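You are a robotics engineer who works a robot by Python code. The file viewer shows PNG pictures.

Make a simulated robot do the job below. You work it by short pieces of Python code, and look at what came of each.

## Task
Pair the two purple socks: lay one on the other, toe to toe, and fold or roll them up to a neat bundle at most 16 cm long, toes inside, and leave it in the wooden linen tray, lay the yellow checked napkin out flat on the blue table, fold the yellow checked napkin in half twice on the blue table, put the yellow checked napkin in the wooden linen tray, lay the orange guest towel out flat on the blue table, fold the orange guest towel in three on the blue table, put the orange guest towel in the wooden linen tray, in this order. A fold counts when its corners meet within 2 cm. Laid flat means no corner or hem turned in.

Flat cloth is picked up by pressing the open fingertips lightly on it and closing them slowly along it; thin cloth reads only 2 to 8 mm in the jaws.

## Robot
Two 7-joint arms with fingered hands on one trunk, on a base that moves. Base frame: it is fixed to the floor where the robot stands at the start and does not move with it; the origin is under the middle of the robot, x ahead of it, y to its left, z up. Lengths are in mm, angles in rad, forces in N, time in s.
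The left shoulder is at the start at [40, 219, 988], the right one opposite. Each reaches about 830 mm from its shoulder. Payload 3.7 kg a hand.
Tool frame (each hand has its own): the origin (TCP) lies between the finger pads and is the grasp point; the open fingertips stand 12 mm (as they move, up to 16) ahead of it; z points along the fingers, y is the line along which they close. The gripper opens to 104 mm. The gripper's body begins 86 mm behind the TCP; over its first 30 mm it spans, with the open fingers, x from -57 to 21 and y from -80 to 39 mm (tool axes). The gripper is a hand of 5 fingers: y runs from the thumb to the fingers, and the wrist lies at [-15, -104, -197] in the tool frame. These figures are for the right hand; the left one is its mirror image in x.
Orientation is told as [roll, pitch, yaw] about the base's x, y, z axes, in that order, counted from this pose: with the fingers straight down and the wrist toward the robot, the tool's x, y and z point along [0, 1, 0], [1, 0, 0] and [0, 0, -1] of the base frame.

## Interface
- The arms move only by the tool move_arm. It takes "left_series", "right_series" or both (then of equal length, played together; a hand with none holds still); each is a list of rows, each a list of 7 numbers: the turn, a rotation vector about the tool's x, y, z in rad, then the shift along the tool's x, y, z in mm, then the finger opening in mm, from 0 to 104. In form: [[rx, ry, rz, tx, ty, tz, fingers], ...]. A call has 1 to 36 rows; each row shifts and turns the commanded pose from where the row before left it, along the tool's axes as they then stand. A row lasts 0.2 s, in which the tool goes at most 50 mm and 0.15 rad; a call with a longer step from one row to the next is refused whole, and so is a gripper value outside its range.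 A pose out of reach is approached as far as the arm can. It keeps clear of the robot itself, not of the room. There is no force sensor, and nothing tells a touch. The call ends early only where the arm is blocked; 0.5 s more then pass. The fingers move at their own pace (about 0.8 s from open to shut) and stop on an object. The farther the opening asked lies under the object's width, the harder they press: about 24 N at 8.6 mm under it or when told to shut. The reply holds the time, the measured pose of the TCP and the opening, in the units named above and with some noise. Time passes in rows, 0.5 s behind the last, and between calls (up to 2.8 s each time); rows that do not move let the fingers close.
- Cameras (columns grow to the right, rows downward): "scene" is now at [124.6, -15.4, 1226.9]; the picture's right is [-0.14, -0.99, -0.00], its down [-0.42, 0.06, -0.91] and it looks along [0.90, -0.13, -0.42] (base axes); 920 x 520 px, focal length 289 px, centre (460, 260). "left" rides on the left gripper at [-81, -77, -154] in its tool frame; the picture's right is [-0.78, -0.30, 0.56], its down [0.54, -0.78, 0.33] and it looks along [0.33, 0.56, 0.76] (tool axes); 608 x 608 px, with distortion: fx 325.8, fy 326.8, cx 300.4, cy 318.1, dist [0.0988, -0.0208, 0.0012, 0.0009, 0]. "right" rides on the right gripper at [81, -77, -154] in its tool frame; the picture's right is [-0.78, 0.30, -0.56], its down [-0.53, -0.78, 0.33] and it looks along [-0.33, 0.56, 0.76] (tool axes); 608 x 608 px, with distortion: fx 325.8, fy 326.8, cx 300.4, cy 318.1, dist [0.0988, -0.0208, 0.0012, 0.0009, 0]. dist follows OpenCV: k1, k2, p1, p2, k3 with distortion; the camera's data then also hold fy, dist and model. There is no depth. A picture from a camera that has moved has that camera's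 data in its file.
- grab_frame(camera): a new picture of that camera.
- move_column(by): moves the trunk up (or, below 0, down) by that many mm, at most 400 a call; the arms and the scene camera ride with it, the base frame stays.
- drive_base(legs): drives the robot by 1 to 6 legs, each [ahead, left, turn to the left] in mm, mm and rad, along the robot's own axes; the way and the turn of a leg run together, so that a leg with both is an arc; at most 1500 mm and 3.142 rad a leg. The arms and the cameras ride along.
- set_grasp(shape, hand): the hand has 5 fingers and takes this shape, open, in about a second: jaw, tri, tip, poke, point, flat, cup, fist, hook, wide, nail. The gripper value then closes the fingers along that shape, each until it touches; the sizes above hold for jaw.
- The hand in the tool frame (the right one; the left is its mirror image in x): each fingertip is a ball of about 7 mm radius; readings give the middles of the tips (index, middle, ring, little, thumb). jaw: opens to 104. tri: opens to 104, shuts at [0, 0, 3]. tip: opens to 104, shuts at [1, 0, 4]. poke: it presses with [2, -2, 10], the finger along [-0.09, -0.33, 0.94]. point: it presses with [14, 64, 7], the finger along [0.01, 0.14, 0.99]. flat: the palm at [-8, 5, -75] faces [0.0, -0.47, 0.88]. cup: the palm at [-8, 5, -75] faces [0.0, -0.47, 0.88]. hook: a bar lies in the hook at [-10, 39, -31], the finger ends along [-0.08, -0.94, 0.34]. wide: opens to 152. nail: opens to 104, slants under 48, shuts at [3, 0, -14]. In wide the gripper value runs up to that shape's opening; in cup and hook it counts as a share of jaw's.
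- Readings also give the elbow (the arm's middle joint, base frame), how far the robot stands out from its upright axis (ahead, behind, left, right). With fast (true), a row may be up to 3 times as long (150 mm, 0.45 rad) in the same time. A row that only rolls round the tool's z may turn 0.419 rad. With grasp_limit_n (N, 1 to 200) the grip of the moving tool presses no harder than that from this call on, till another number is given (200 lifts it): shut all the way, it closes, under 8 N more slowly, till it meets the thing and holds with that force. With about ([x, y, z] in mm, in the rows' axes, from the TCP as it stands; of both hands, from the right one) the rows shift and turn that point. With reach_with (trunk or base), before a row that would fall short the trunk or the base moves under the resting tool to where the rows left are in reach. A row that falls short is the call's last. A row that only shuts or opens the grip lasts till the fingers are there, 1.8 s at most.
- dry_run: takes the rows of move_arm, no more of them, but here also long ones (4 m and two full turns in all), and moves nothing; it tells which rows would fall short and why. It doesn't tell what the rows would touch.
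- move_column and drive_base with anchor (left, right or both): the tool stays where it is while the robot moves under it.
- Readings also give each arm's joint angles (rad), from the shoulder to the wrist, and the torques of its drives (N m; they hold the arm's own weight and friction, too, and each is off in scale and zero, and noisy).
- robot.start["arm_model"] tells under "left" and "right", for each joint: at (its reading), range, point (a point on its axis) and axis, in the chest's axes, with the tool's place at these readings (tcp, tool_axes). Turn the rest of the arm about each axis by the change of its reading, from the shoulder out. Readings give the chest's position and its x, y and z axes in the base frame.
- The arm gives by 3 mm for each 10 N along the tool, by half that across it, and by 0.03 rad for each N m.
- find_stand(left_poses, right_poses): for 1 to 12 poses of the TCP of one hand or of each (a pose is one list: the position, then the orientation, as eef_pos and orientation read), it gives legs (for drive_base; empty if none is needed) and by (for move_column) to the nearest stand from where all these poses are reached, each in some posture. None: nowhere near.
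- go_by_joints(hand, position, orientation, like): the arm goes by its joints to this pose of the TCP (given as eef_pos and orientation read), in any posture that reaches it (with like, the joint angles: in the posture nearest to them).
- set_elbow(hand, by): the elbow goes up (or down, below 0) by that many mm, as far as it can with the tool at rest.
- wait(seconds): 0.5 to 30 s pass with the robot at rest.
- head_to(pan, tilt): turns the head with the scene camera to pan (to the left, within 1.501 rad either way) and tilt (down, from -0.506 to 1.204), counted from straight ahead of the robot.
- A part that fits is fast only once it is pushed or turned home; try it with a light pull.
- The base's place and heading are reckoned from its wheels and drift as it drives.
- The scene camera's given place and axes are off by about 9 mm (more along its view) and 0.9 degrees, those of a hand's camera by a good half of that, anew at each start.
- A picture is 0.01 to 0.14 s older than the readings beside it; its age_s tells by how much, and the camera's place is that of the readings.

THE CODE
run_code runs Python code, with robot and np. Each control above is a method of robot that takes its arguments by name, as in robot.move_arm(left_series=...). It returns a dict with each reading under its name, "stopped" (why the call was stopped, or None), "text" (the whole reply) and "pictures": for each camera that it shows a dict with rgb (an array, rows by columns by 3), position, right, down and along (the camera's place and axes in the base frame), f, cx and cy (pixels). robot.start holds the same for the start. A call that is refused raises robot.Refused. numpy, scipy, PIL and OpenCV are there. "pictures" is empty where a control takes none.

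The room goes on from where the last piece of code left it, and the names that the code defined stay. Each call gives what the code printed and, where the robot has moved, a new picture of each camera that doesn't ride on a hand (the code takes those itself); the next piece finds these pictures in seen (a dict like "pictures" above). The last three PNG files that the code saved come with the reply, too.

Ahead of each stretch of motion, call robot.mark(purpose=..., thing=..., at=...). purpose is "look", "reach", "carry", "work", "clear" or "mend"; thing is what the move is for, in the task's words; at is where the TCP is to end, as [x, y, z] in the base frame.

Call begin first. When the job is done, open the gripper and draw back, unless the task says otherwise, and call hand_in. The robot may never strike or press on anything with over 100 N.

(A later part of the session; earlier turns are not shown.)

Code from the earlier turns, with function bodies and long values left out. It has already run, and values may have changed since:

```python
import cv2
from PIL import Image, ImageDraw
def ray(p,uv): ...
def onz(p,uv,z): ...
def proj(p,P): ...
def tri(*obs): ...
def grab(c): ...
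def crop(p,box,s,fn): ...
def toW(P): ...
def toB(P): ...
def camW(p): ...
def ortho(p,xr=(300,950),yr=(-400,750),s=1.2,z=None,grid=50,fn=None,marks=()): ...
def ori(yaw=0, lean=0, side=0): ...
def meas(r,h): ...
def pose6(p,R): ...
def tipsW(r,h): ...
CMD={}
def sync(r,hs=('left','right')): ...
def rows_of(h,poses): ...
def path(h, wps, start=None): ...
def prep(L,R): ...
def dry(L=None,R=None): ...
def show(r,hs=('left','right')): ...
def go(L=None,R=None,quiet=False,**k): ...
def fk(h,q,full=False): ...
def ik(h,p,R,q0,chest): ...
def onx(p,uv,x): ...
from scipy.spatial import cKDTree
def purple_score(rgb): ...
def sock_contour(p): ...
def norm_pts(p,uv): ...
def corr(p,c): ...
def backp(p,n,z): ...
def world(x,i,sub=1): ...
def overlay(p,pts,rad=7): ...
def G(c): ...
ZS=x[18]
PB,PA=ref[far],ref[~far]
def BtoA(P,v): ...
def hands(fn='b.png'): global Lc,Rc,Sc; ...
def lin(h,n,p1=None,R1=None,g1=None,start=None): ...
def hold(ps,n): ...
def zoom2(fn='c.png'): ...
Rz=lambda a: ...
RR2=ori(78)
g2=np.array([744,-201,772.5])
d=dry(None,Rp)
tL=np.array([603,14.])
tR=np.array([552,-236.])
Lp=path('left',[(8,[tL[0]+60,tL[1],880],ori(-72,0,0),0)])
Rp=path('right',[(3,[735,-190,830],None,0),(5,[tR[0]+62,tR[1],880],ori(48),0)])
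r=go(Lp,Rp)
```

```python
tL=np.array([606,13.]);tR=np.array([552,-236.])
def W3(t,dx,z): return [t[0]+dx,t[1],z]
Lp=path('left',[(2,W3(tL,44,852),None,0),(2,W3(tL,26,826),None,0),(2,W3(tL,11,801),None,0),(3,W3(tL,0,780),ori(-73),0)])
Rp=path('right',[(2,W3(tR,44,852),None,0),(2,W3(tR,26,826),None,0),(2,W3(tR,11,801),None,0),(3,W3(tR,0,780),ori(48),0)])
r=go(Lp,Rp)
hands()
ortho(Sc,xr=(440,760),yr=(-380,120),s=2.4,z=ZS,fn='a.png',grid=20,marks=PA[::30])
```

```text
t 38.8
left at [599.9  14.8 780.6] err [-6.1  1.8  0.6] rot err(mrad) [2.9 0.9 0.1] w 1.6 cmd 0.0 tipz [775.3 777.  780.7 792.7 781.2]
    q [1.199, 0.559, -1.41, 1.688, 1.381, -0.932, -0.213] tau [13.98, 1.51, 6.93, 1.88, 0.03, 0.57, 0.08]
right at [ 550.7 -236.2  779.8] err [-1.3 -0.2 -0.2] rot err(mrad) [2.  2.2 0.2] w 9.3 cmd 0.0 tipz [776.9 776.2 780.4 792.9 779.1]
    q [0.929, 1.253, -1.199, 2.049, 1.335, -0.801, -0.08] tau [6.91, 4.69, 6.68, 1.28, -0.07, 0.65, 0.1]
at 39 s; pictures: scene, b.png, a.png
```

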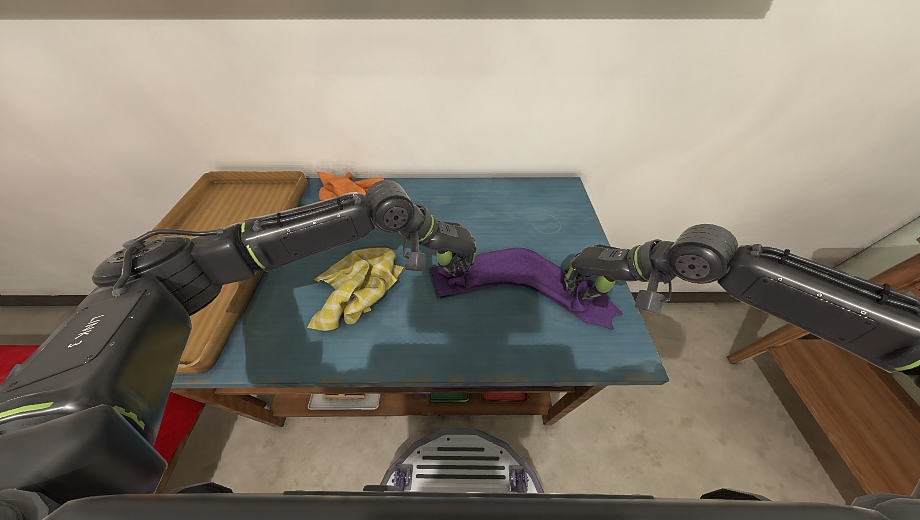

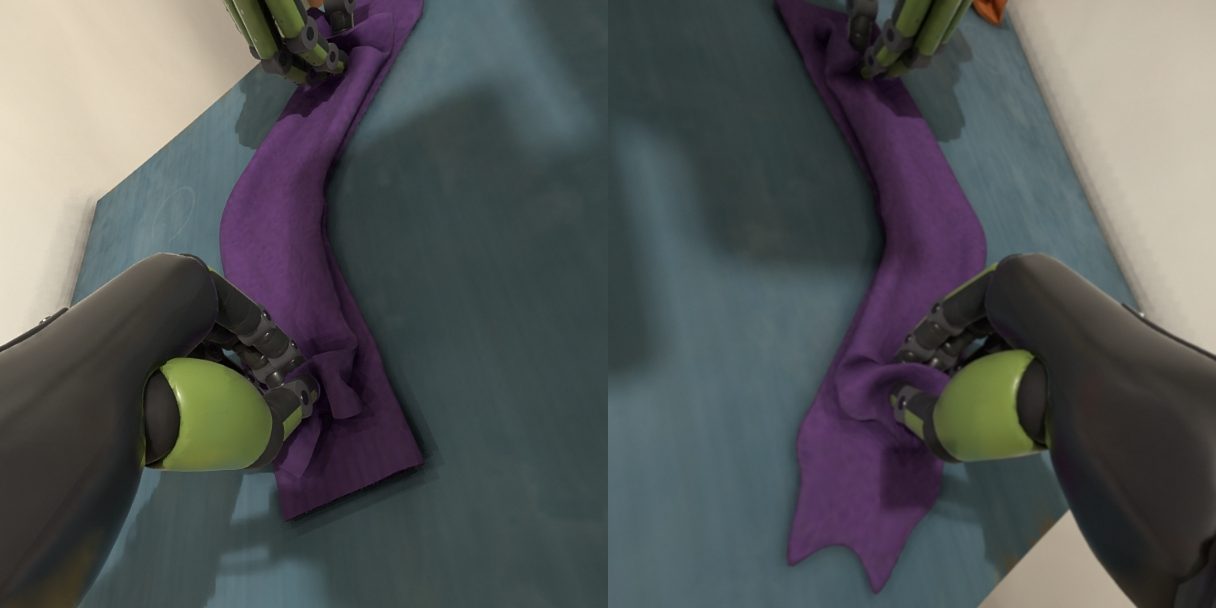

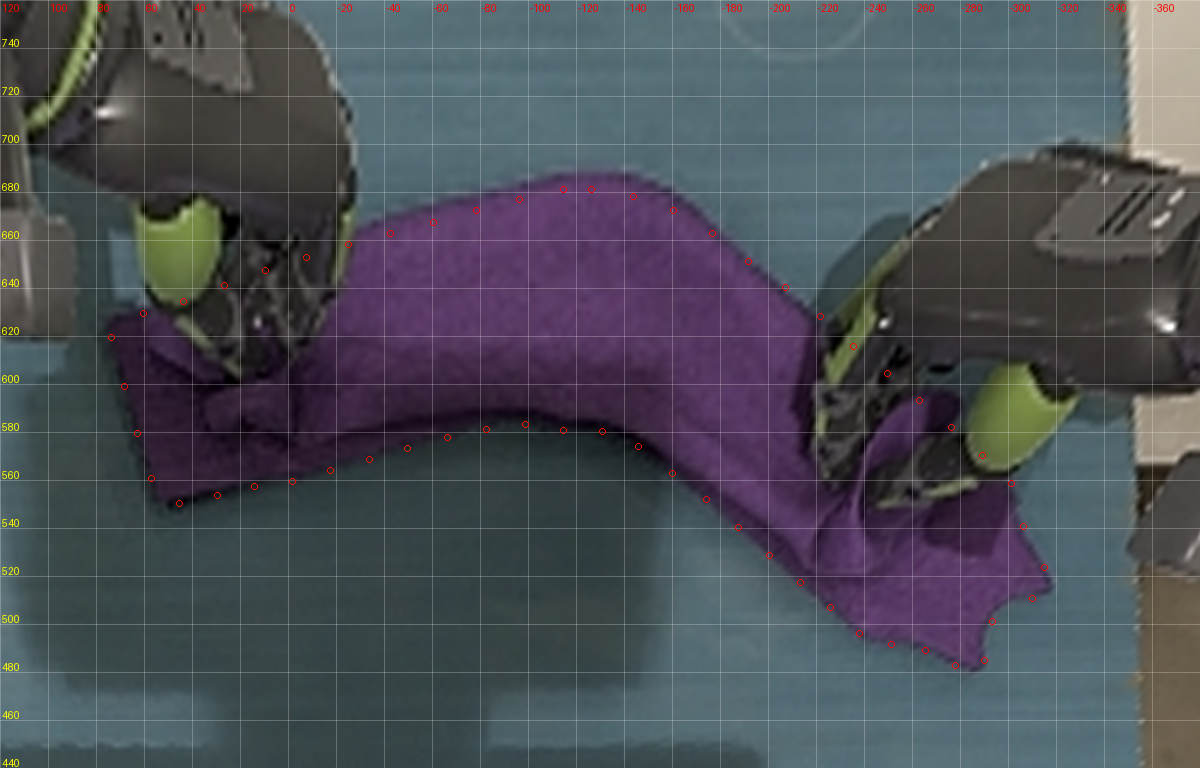

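```python
robot.mark(purpose="clear",thing="upper purple sock",at=list(toB([540,-250,830])))
pl,Rl,_=CMD['left'];pr,Rr,_=CMD['right']
Lp=lin('left',1,pl+[0,0,-2]);Lp+=lin('left',7,pl+[0,0,-2]-19*Rl[:,1],None,38,start=Lp[-1])
Rp=lin('right',1,pr+[0,0,-2]);Rp+=lin('right',7,pr+[0,0,-2]-27*Rr[:,1],None,60,start=Rp[-1])
Lp=hold(Lp,1);Rp=hold(Rp,1)
Lp+=path('left',[(4,Lp[-1][0]+[0,10,60],None,50)],start=Lp[-1]);Rp+=path('right',[(4,Rp[-1][0]+[0,0,60],None,60)],start=Rp[-1])
r=go(Lp,Rp)
hands()
ortho(Sc,xr=(440,760),yr=(-380,120),s=2.4,z=ZS,fn='a.png',grid=20,marks=PA[::30])
```

```text
t 42.4
left at [595.1  42.3 838.6] err [-5.3  1.2  0.6] rot err(mrad) [2.9 0.9 0.1] w 48.7 cmd 50.0 tipz [834.9 834.5 838.6 850.5 836.2]
    q [1.283, 0.653, -1.353, 1.784, 1.478, -1.025, -0.208] tau [13.37, 1.03, 6.82, 1.49, -0.02, 0.65, 0.13]
right at [ 534.3 -256.2  838.5] err [ 0.4 -0.1  0.5] rot err(mrad) [2.  2.2 0.2] w 58.4 cmd 60.0 tipz [833.5 834.3 838.6 850.5 836.2]
    q [0.99, 1.379, -1.112, 2.14, 1.496, -0.89, -0.124] tau [6.73, 4.56, 7.34, 0.61, -0.07, 0.59, 0.06]
at 42 s; pictures: scene, b.png, a.png
```

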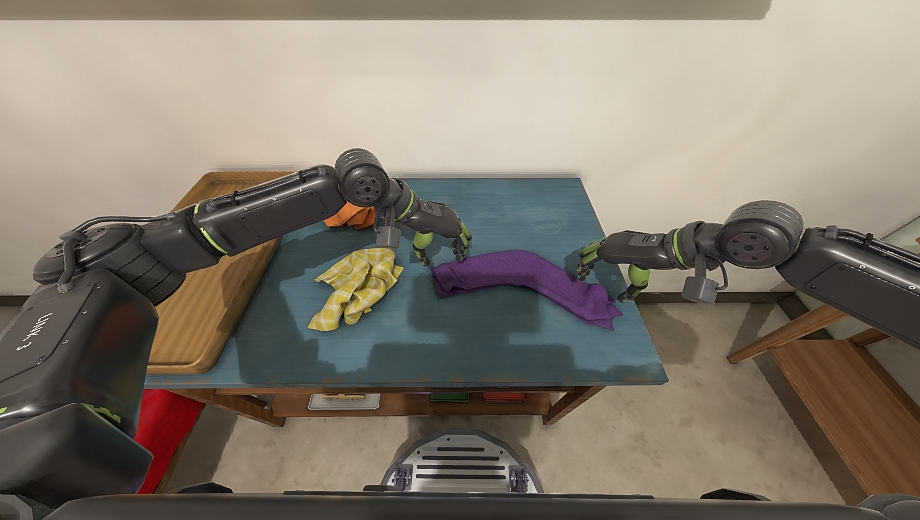

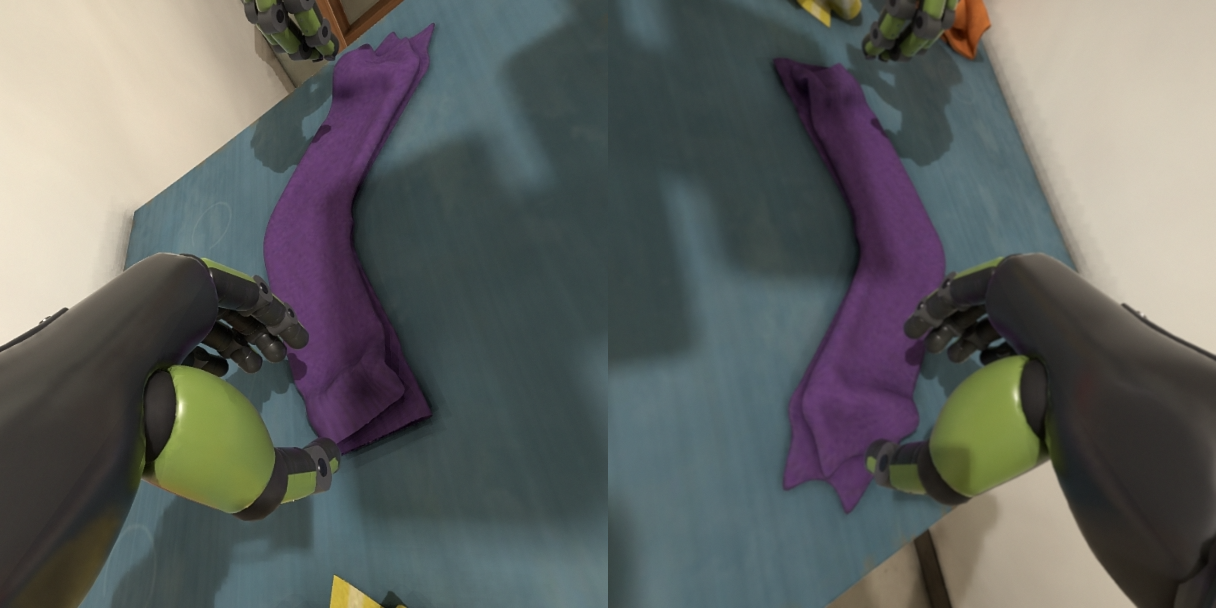

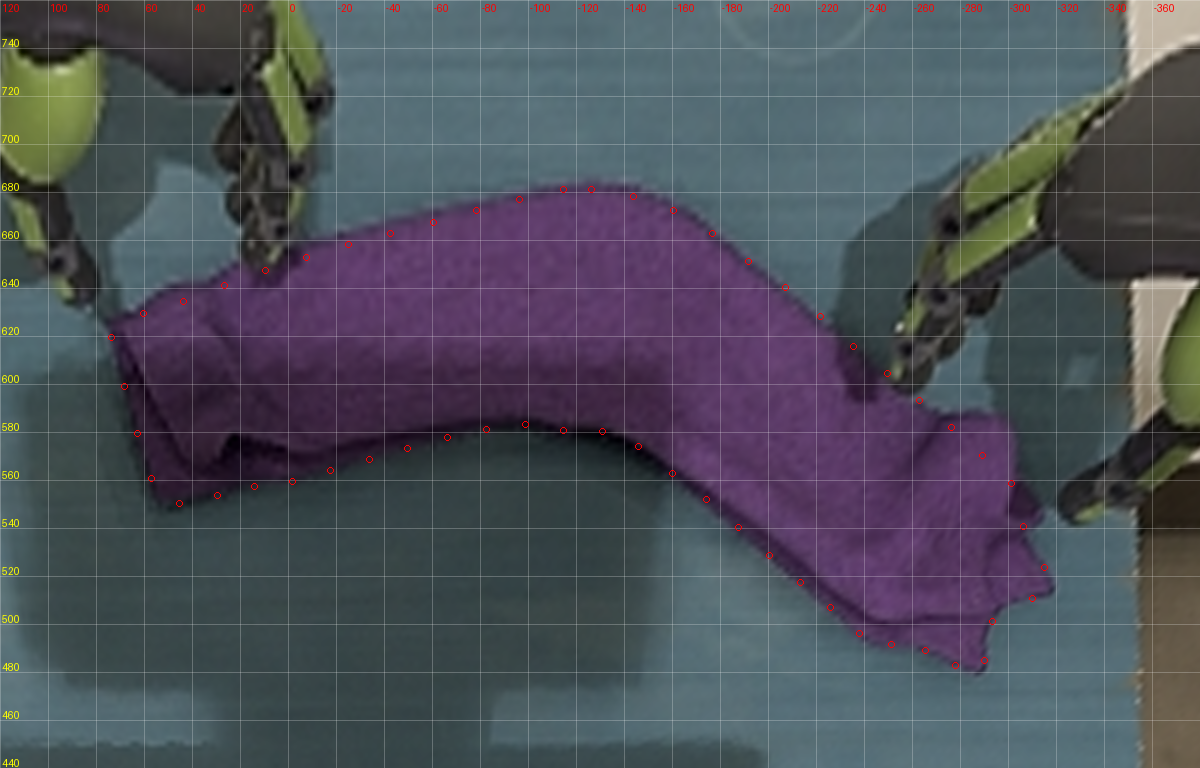

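```python
mA=np.zeros((400,500),np.uint8)
cv2.fillPoly(mA,[np.int32(np.c_[120-PA[:,1],780-PA[:,0]])],1)
ii,jj=np.nonzero(mA);pts=np.c_[780-ii,120-jj].astype(float)[::7]
Hh=np.array([642,-124.]);aL=np.array([.276,-.961]);bF=np.array([-.63,-.777])
sF=(pts-Hh)@bF;sL=-(pts-Hh)@aL
def refl(P,o,n): return P-2*((P-o)@n)[...,None]*n
def rot2(v,a): a=np.radians(a);return np.array([v[0]*np.cos(a)-v[1]*np.sin(a),v[0]*np.sin(a)+v[1]*np.cos(a)])
def sim(d1,d2,a1,a2,hook):
    P=pts.copy();toe=sF>200
    if hook: 
        o=Hh+bF*(230-hook);m=(P-o)@bF>0;P[m]=refl(P[m],o,bF)
    o2=Hh+bF*d2;n2=rot2(bF,a2);m2=((P-o2)@n2>0)&(sF>sL);P[m2]=refl(P[m2],o2,n2)
    o1=Hh-aL*d1;n1=rot2(-aL,a1);over=((P[m2]-o1)@n1).max();m1=((pts-o1)@n1>0)&(sL>sF);P[m1]=refl(P[m1],o1,n1)
    cov=(cKDTree(P[m1]).query(P[toe])[0]<3).mean()
    (c,wh,an)=cv2.minAreaRect(P.astype(np.float32));h=cv2.convexHull(P.astype(np.float32))[:,0];dia=np.linalg.norm(h[:,None]-h[None],axis=2).max()
    return max(wh),min(wh),dia,cov,over,P,m1,m2,toe
I=Image.new('RGB',(1500,500),'white');d=ImageDraw.Draw(I)
for k,hook in enumerate((0,25,45)):
    best=[]
    for d1 in range(50,110,7):
      for d2 in range(40,110,7):
        for a1 in(-18,-12,-6,0):
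          for a2 in (0,6,12,18):
            o=sim(d1,d2,a1,a2,hook)
            if o[3]>.97 and o[4]<4: best.append((o[2]+.3*o[0]+.2*o[1],d1,d2,a1,a2,*np.round(o[:5],1)))
    best.sort();print(hook,[tuple(float(round(z,1)) for z in b) for b in best[:3]])
    if best:
      o=sim(*best[0][1:5],hook)
      for P,c in((pts,'lightgray'),(o[5],'gray'),(o[5][o[7]],'red'),(o[5][o[6]],'blue'),(o[5][o[8]],'green')):
        for q in P: d.point((k*500+120-q[1]+np.random.rand(),800-q[0]),fill=c)
I.save('a.png')
```

```text
0 [(238.5, 57.0, 96.0, -12.0, 6.0, 164.6, 114.8, 166.1, 1.0, -1.2), (240.5, 57.0, 96.0, -18.0, 12.0, 155.4, 121.8, 169.5, 1.0, 3.4), (241.60000610351562, 64.0, 96.0, -18.0, 12.0, 161.7, 125.4, 168.0, 1.0, -3.3)]
25 [(230.39999389648438, 64.0, 82.0, -12.0, 12.0, 154.3, 115.4, 161.0, 1.0, 2.3), (233.6999969482422, 57.0, 89.0, -6.0, 12.0, 155.5, 125.6, 161.9, 1.0, 1.5), (234.1999969482422, 78.0, 75.0, -12.0, 18.0, 154.1, 124.4, 163.1, 1.0, 0.9)]
45 [(223.6999969482422, 64.0, 75.0, -6.0, 12.0, 150.7, 114.4, 155.6, 1.0, 3.6), (224.5, 64.0, 75.0, -6.0, 6.0, 154.6, 112.6, 155.6, 1.0, -0.8), (225.39999389648438, 71.0, 75.0, -12.0, 18.0, 147.5, 124.4, 156.3, 1.0, -10.2)]
at 42 s; pictures: a.png
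```

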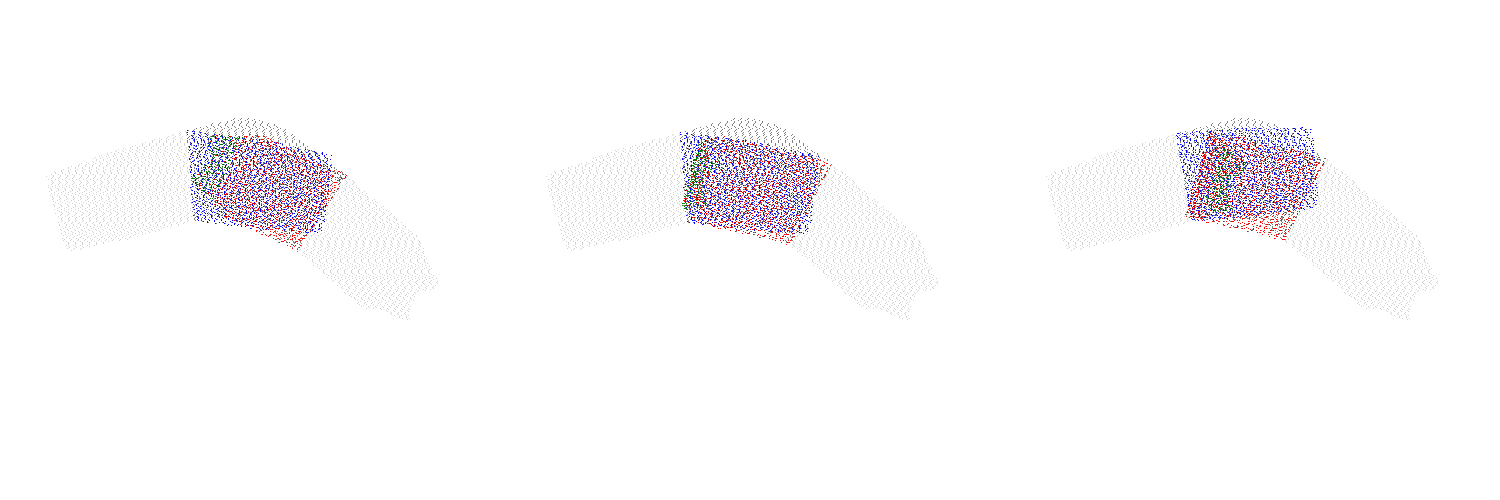

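```python
def sim3(s1,s2,a2,d1,a3):
    P=pts.copy();toe=sF>200;foot=sF>sL
    o=Hh+bF*s1;m=(P-o)@bF>0;P[m]=refl(P[m],o,bF)
    o2=Hh+bF*s2;n2=rot2(bF,a2);tov=-((P[m]-o2)@n2).min();m2=((P-o2)@n2>0)&(sF>sL-40);P[m2]=refl(P[m2],o2,n2)
    o1=Hh-aL*d1;n1=rot2(-aL,a3);over=((P[m2]-o1)@n1).max();m1=((pts-o1)@n1>0)&(sL>sF);P[m1]=refl(P[m1],o1+n1*0,n1)
    (c,wh,an)=cv2.minAreaRect(P.astype(np.float32));h=cv2.convexHull(P.astype(np.float32))[:,0];dia=np.linalg.norm(h[:,None]-h[None],axis=2).max()
    return max(wh),min(wh),dia,tov,over,P,m1,m2,toe
best=[]
for s1 in(120,128,136,144):
  for s2 in(0,10,20,30,40):
    for a2 in(15,20,25,28):
      for d1 in(70,80,90,100,110,120):
        for a3 in(-8,-4,0):
            o=sim3(s1,s2,a2,d1,a3)
            if o[3]<0 and o[4]<8: best.append((o[2]+.3*o[0]+.4*o[1],s1,s2,a2,d1,a3,*np.round(o[:5],1)))
best.sort()
for b in best[:8]: print([float(round(z,1)) for z in b])
I=Image.new('RGB',(1000,700),'white');d=ImageDraw.Draw(I)
o=sim3(*best[0][1:6])
for P,c in((pts,'lightgray'),(o[5],'gray'),(o[5][o[7]],'red'),(o[5][o[6]],'blue'),(o[5][o[8]],'green')):
    for q in P: d.point((2*(120-q[1]+np.random.rand()),2*(800-q[0])),fill=c)
I.save('a.png')
np.set_printoptions(precision=2)
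qR=np.array(r['right_joint angles']);CH=toW(r['chest position'])
for p,sd in(([520,-275,775],0),([570,-215,860],-15),([615,-160,790],-35),([615,-160,790],35)):
    R_=ori(-39,0,sd);print(p,sd,R_[:,2],*ik('right',p,R_,qR,CH))
np.set_printoptions(precision=1)
```

```text
[229.10000610351562, 144.0, 40.0, 15.0, 80.0, 0.0, 137.4, 107.9, 144.8, -13.1, 6.9]
[229.39999389648438, 144.0, 40.0, 15.0, 80.0, -4.0, 135.1, 106.6, 146.2, -13.1, 5.2]
[230.6999969482422, 144.0, 40.0, 15.0, 80.0, -8.0, 132.4, 107.9, 147.9, -13.1, 3.5]
[231.1999969482422, 144.0, 40.0, 20.0, 80.0, -8.0, 130.4, 106.5, 149.5, -10.9, 0.7]
[231.89999389648438, 144.0, 40.0, 20.0, 80.0, -4.0, 133.2, 106.2, 149.5, -10.9, 3.7]
[232.1999969482422, 136.0, 30.0, 20.0, 90.0, 0.0, 137.2, 103.5, 149.7, -5.3, 4.6]
[232.3000030517578, 136.0, 30.0, 25.0, 80.0, -4.0, 127.6, 105.1, 151.9, -3.2, 7.5]
[232.89999389648438, 136.0, 30.0, 25.0, 90.0, -4.0, 130.4, 104.7, 151.9, -3.2, -2.4]
[520, -275, 775] 0 [ 0.  0. -1.] [ 0.69  1.03 -1.05  2.32  0.45 -1.8   1.73] 0.0036904133227818503
[570, -215, 860] -15 [-0.16 -0.2  -0.97] [ 1.53  0.68 -1.64  2.04  1.   -1.99  1.86] 0.00474449000719333
[615, -160, 790] -35 [-0.36 -0.45 -0.82] [ 1.46  0.23 -1.84  1.43  1.03 -1.99  1.67] 0.0035792134253999136
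[615, -160, 790] 35 [ 0.36  0.45 -0.82] [ 0.34  0.66 -0.65  2.18  0.12 -1.39  1.74] 0.003924105166890481
at 42 s; pictures: a.png
```

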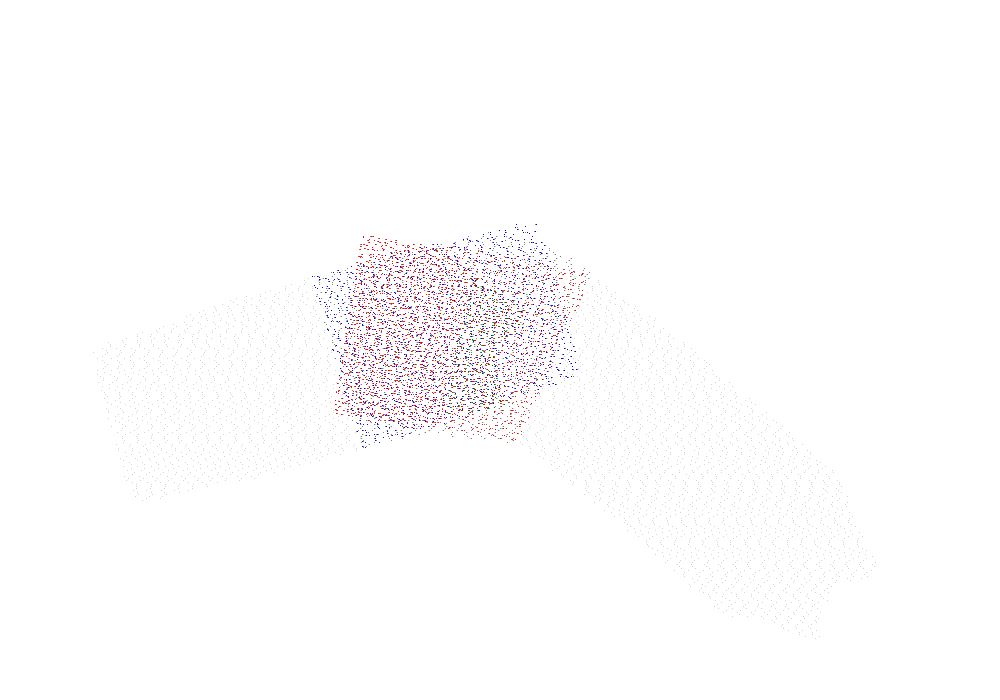

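```python
RR3=ori(51,2.5)
g3=np.array([*(Hh+172*bF),772.8])
robot.mark(purpose="reach",thing="toes of both purple socks",at=list(toB(g3)))
Rp=path('right',[(3,g3+[0,0,18],RR3,58),(3,g3,None,58)])
yh=np.array([-bF[0],-bF[1],0])
Rp=Rp+lin('right',8,g3+24*yh+[0,0,0.3],ori(51,0),8,start=Rp[-1]);Rp+=hold(lin('right',1,g3+26*yh+[0,0,.3],None,0,start=Rp[-1]),2)
r=go(None,Rp,grasp_limit_n=10);print(r['right_fingertips'])
hands();zoom2()
ortho(Sc,xr=(440,760),yr=(-380,120),s=2.4,z=ZS,fn='a.png',grid=20,marks=PA[::30])
```

```text
t 46.3
right at [ 550.8 -236.9  774.1] err [0.8 0.5 1. ] rot err(mrad) [ 2.  -5.5 -3.1] w 14.7 cmd 0.0 tipz [771.5 771.5 773.5 785.9 773.1]
    q [0.918, 1.25, -1.215, 2.023, 1.379, -0.773, -0.176] tau [6.44, 5.47, 6.9, 1.57, 0.06, 0.37, 0.04]
[[6.2, 11.7, 2.6], [-11.1, 12.1, 2.7], [-27.0, 10.0, 0.7], [-43.2, 12.0, -11.6], [0.8, -8.6, 1.0]]
at 46 s; pictures: scene, b.png, c.png, a.png
```

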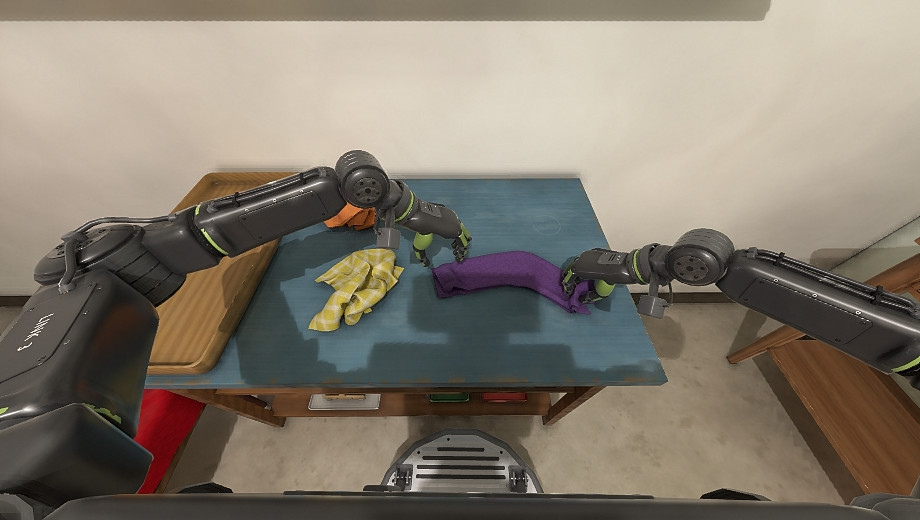

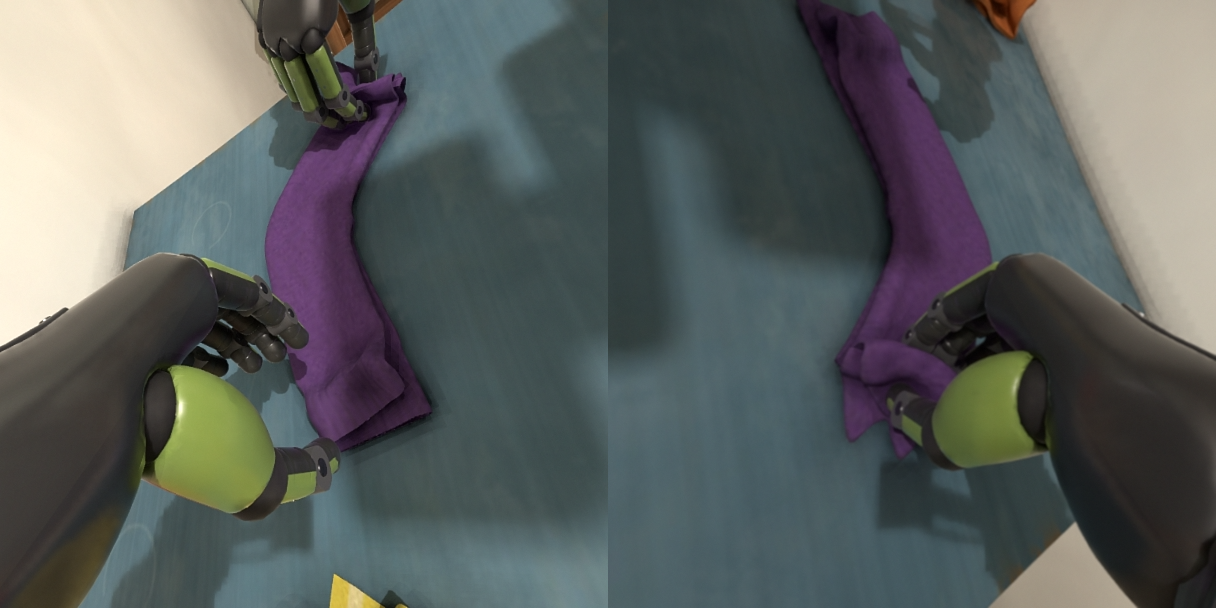

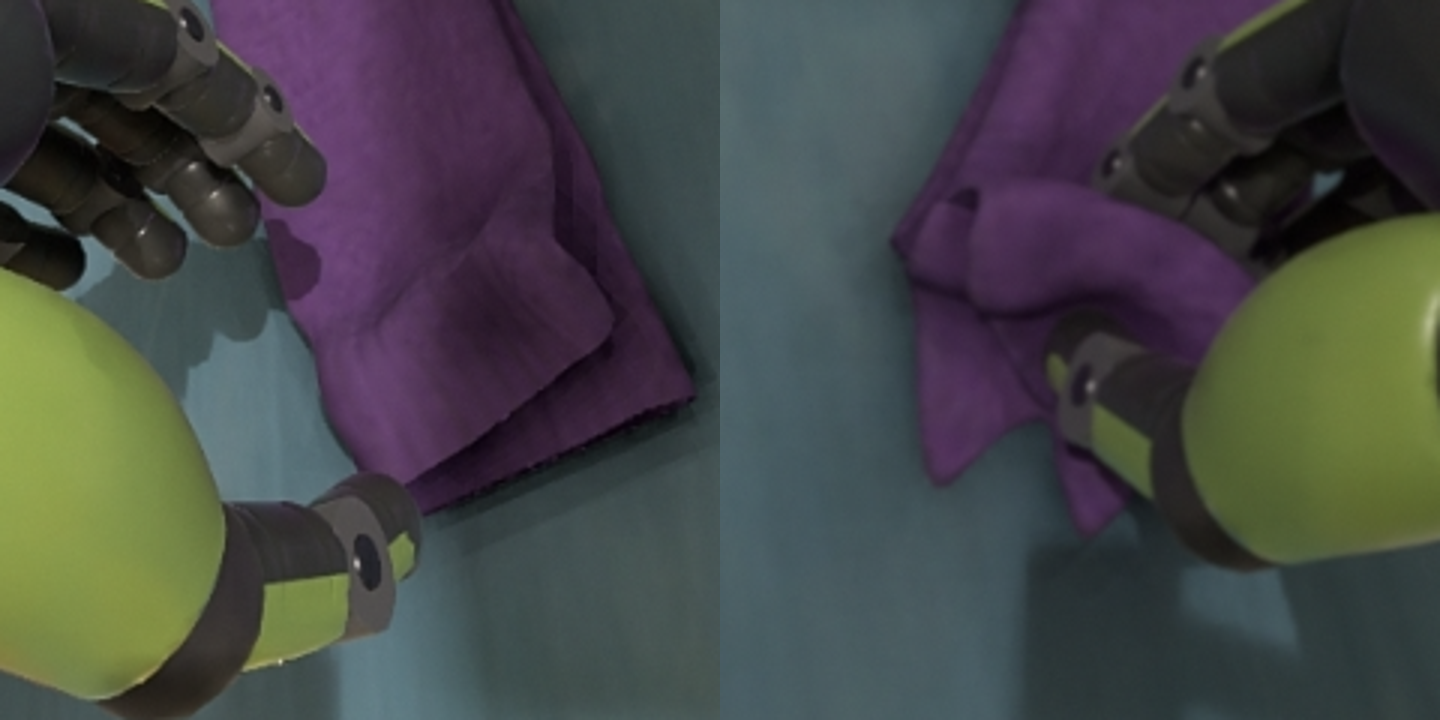

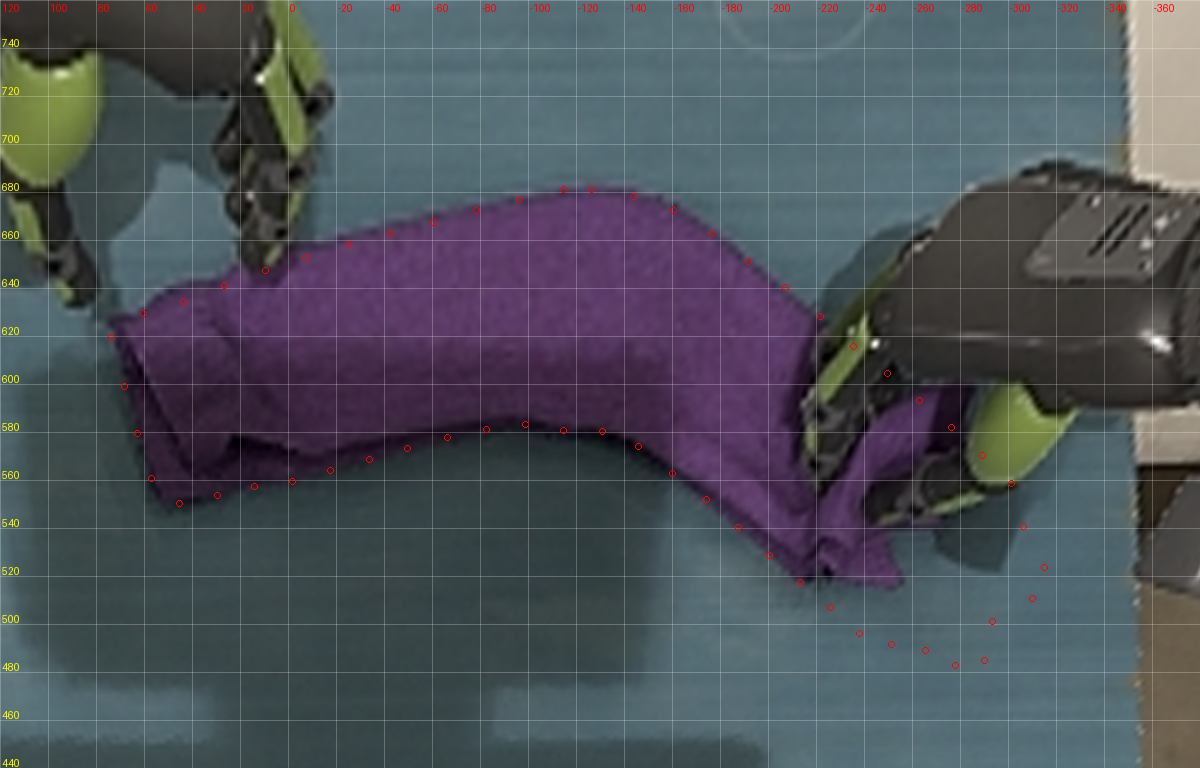

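```python
robot.mark(purpose="work",thing="fold the toes of the purple socks in",at=list(toB([620,-121,795])))
Rp=path('right',[(3,[556,-229,808],ori(52,0),0),(3,[578,-200,842],ori(58,-6),0),(3,[604,-157,836],ori(66,-14),0),(3,[620,-121,795],ori(70,-22),0)])
d=dry(None,Rp)
if 'short' not in d['text']:
    r=go(None,Rp);print(r['right_fingertips'])
    hands();zoom2()
    ortho(Sc,xr=(440,760),yr=(-380,120),s=2.4,z=ZS,fn='a.png',grid=20,marks=PA[::30])
```

```text
right_series 12 max step 23.0 max turn 0.066
every row is in reach
right fingertips at the last pose, as now bent (base frame): [[751.0, -800.0, 789.0], [764.0, -811.0, 789.0], [776.0, -822.0, 791.0], [792.0, -827.0, 802.0], [743.0, -817.0, 798.0]]
t 49.9
right at [ 620.6 -120.9  796.1] err [0.6 0.1 1.1] rot err(mrad) [ 0.9  2.6 -2.9] w 6.7 cmd 0.0 tipz [788.6 789.  794.6 805.1 796.5]
    q [1.262, 0.578, -1.337, 1.564, 1.382, -1.375, -0.276] tau [13.89, 0.18, 7.31, 1.19, 0.04, 0.27, -0.01]
[[6.3, 11.4, 3.5], [-10.9, 10.3, 3.5], [-27.4, 4.9, -0.4], [-42.9, 6.5, -12.5], [2.8, -7.6, 2.7]]
at 50 s; pictures: scene, b.png, c.png, a.png
```

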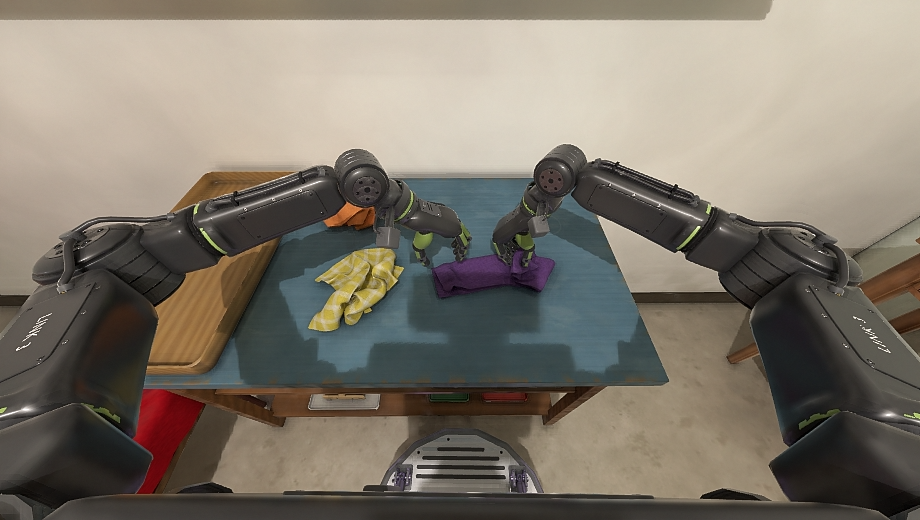

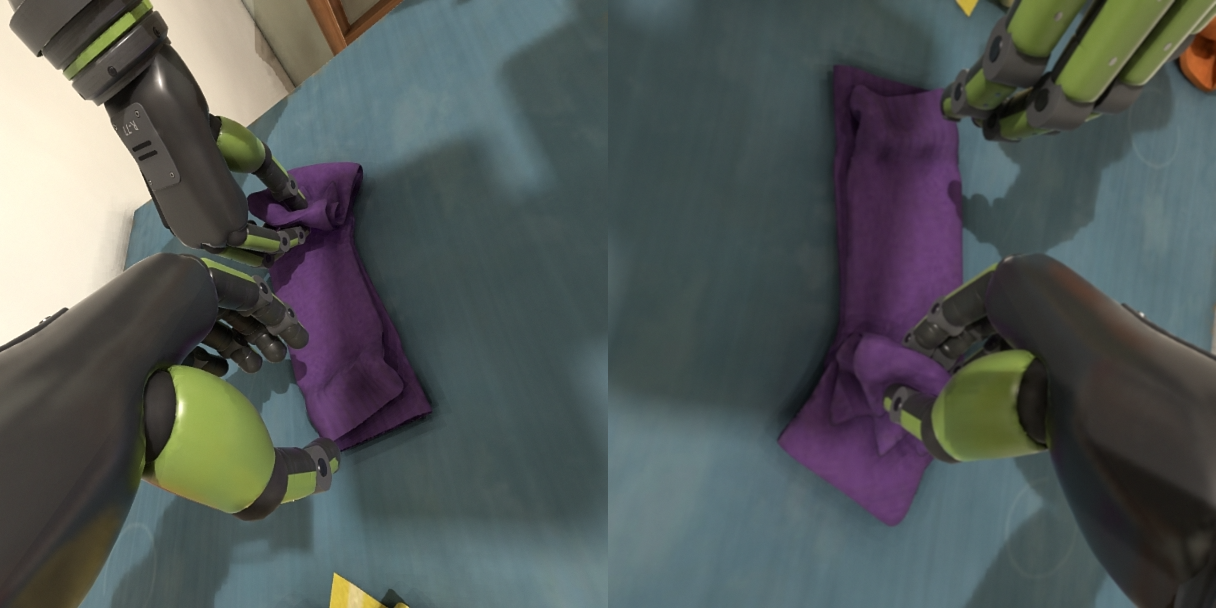

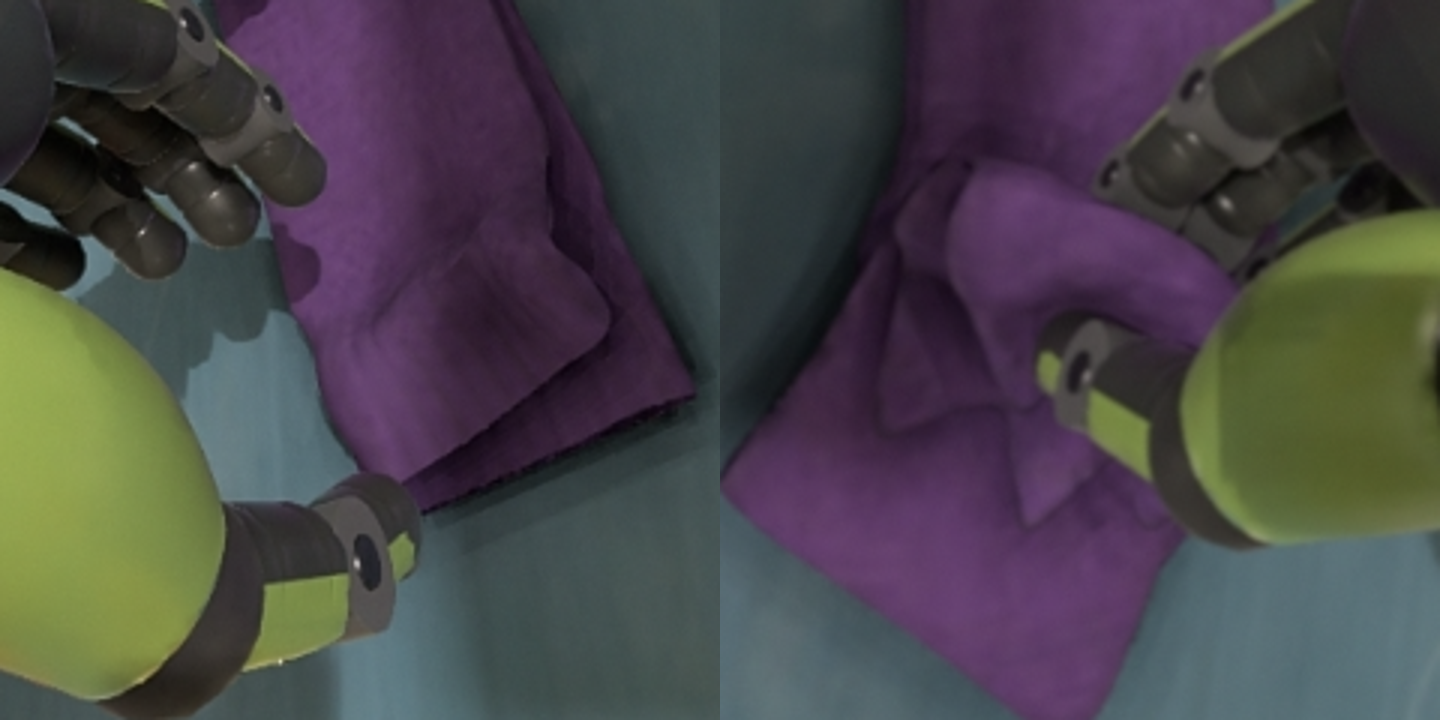

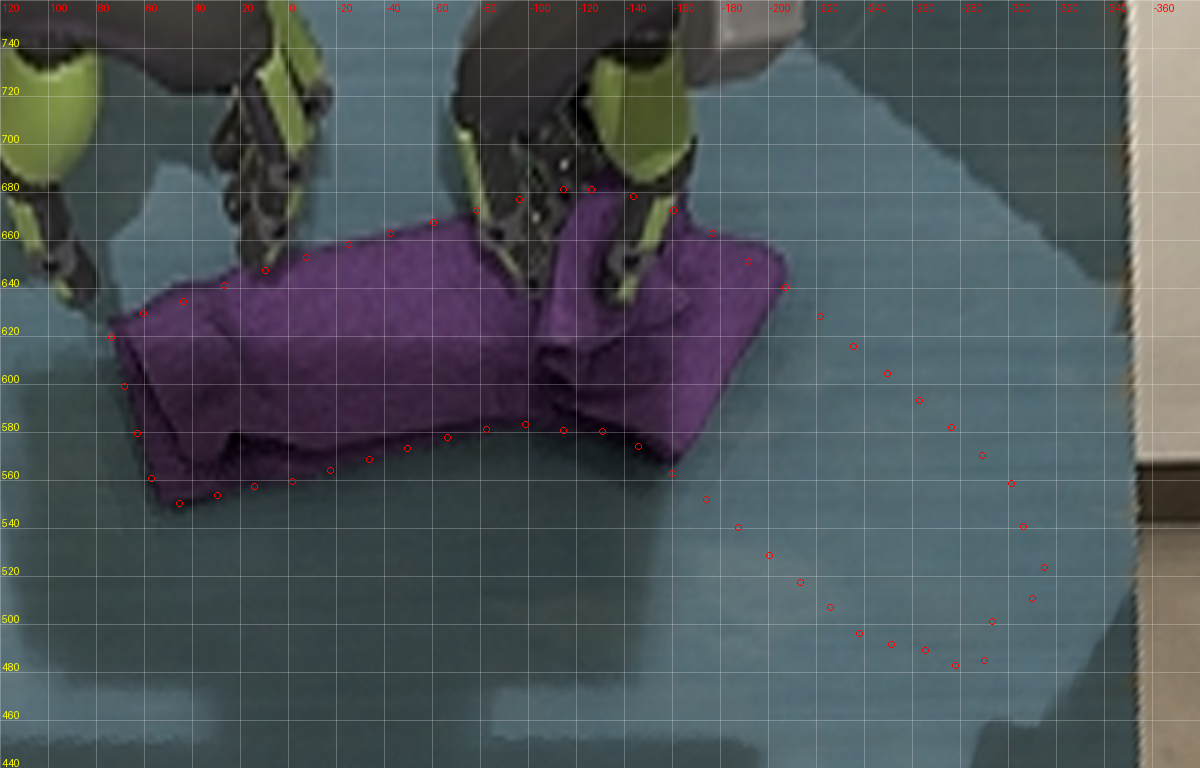

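```python
robot.mark(purpose="clear",thing="toes of the purple socks",at=list(toB([610,-170,880])))
pr,Rr,_=CMD['right'];u=np.array([.342,.94,0])
Rp=lin('right',2,pr+8*u+[2,0,-6],ori(70,-22),0)
Rp+=lin('right',6,pr+34*u+[2,0,2],ori(70,-12),46,start=Rp[-1])
Rp+=path('right',[(3,pr+32*u+[0,0,50],ori(66,-6),56),(4,[625,-190,890],ori(55,0),60)],start=Rp[-1])
r=go(None,Rp)
hands()
ortho(Sc,xr=(440,760),yr=(-280,120),s=3,z=ZS+8,fn='a.png',grid=20,marks=PA[::30])
```

```text
t 54.2
right at [ 624.4 -190.4  889.3] err [-0.6 -0.4 -0.7] rot err(mrad) [ 0.2 -1.4  0.1] w 59.5 cmd 60.0 tipz [885.4 885.2 889.2 901.4 886.1]
    q [1.201, 0.972, -1.073, 1.817, 1.529, -1.162, -0.197] tau [11.07, 1.9, 8.03, 1.2, 0.07, 0.66, 0.08]
at 54 s; pictures: scene, b.png, a.png
```

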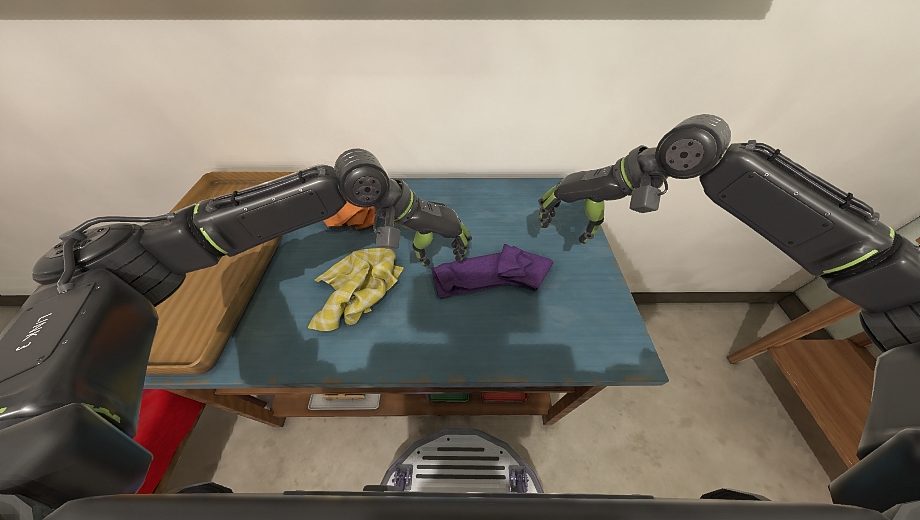

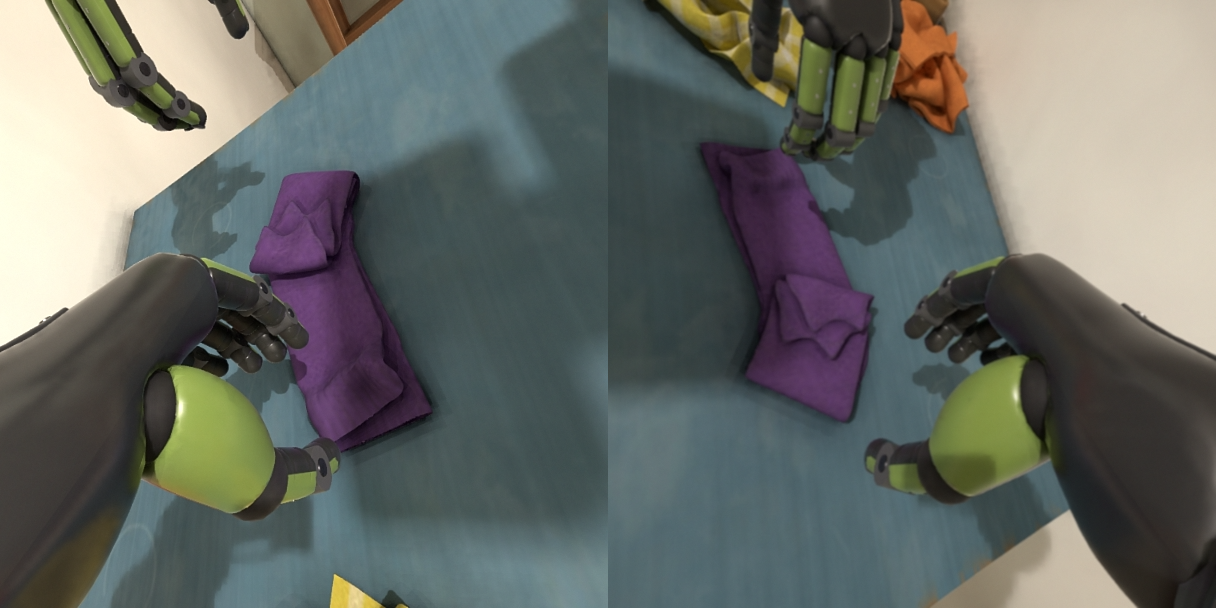

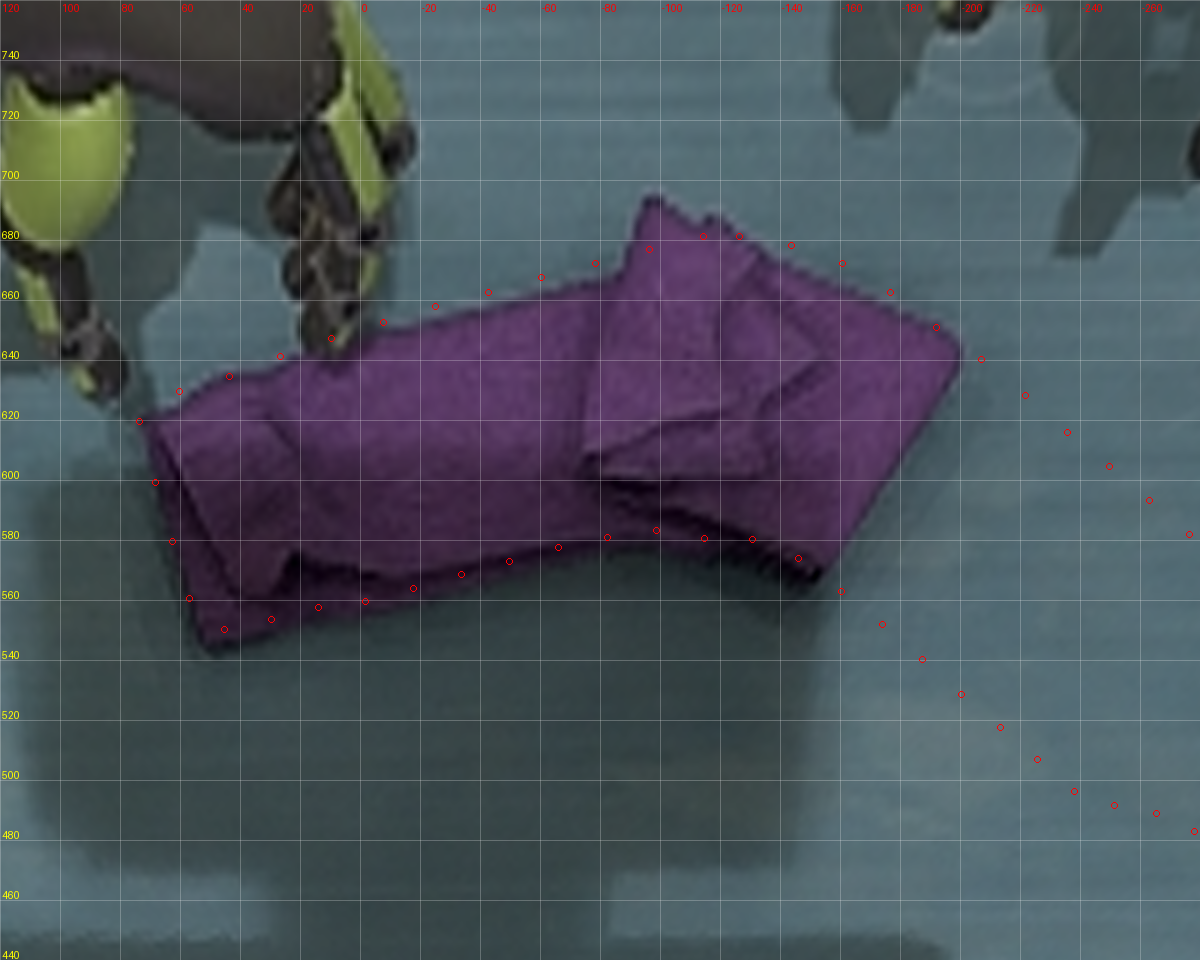

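```python
gc=np.array([*(np.array([590,64.])+23*aL),773.])+[5,0,0]
RLx=ori(16)
Lp=path('left',[(11,gc+[0,4,22],RLx,50),(3,gc,None,50)])
Lp+=lin('left',7,gc,None,6,start=Lp[-1]);Lp+=hold(lin('left',1,None,None,0,start=Lp[-1]),2)
Rp=path('right',[(8,[620,-310,900],ori(45),60)])
Lf=path('left',[(3,[604,28,815],ori(14,0,-4),0),(3,[612,-25,865],ori(10,0,-10),0),(3,[620,-100,865],ori(4,0,-18),0),(3,[626,-163,803],ori(0,0,-25),0)],start=Lp[-1])
print(ori(0,0,-25)[:,2],ori(0,0,25)[:,2])
Lf=path('left',[(3,[604,28,815],ori(14,0,4),0),(3,[612,-25,865],ori(10,0,10),0),(3,[620,-100,865],ori(4,0,18),0),(3,[626,-163,803],ori(0,0,25),0)],start=Lp[-1])
d=dry(Lp+Lf,Rp)
```

```text
[ 0.  -0.4 -0.9] [ 0.   0.4 -0.9]
left_series 36 max step 36.6 max turn 0.141
right_series 36 max step 19.0 max turn 0.022
left hand would fall short: row 36 (row 36: joint 2 at its end (1 is at the shoulder); short by 25.0 mm and 0.052 rad; no clear posture reaches the last pose from here; it does with the base 0.0 mm ahead and -100.0 to the left; it does with the tool turned by [-0.227, -0.105, -0.07] rad about the base axes; with reach_with the robot looks for a place from which the rows are in reach)
left fingertips at the last pose, as now bent (base frame): [[765.0, -864.0, 797.0], [770.0, -849.0, 804.0], [776.0, -837.0, 814.0], [781.0, -829.0, 832.0], [706.0, -837.0, 801.0]]
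right fingertips at the last pose, as now bent (base frame): [[718.0, -969.0, 896.0], [725.0, -984.0, 896.0], [733.0, -1000.0, 900.0], [741.0, -1012.0, 912.0], [653.0, -1007.0, 897.0]]
at 54 s; pictures: scene
```

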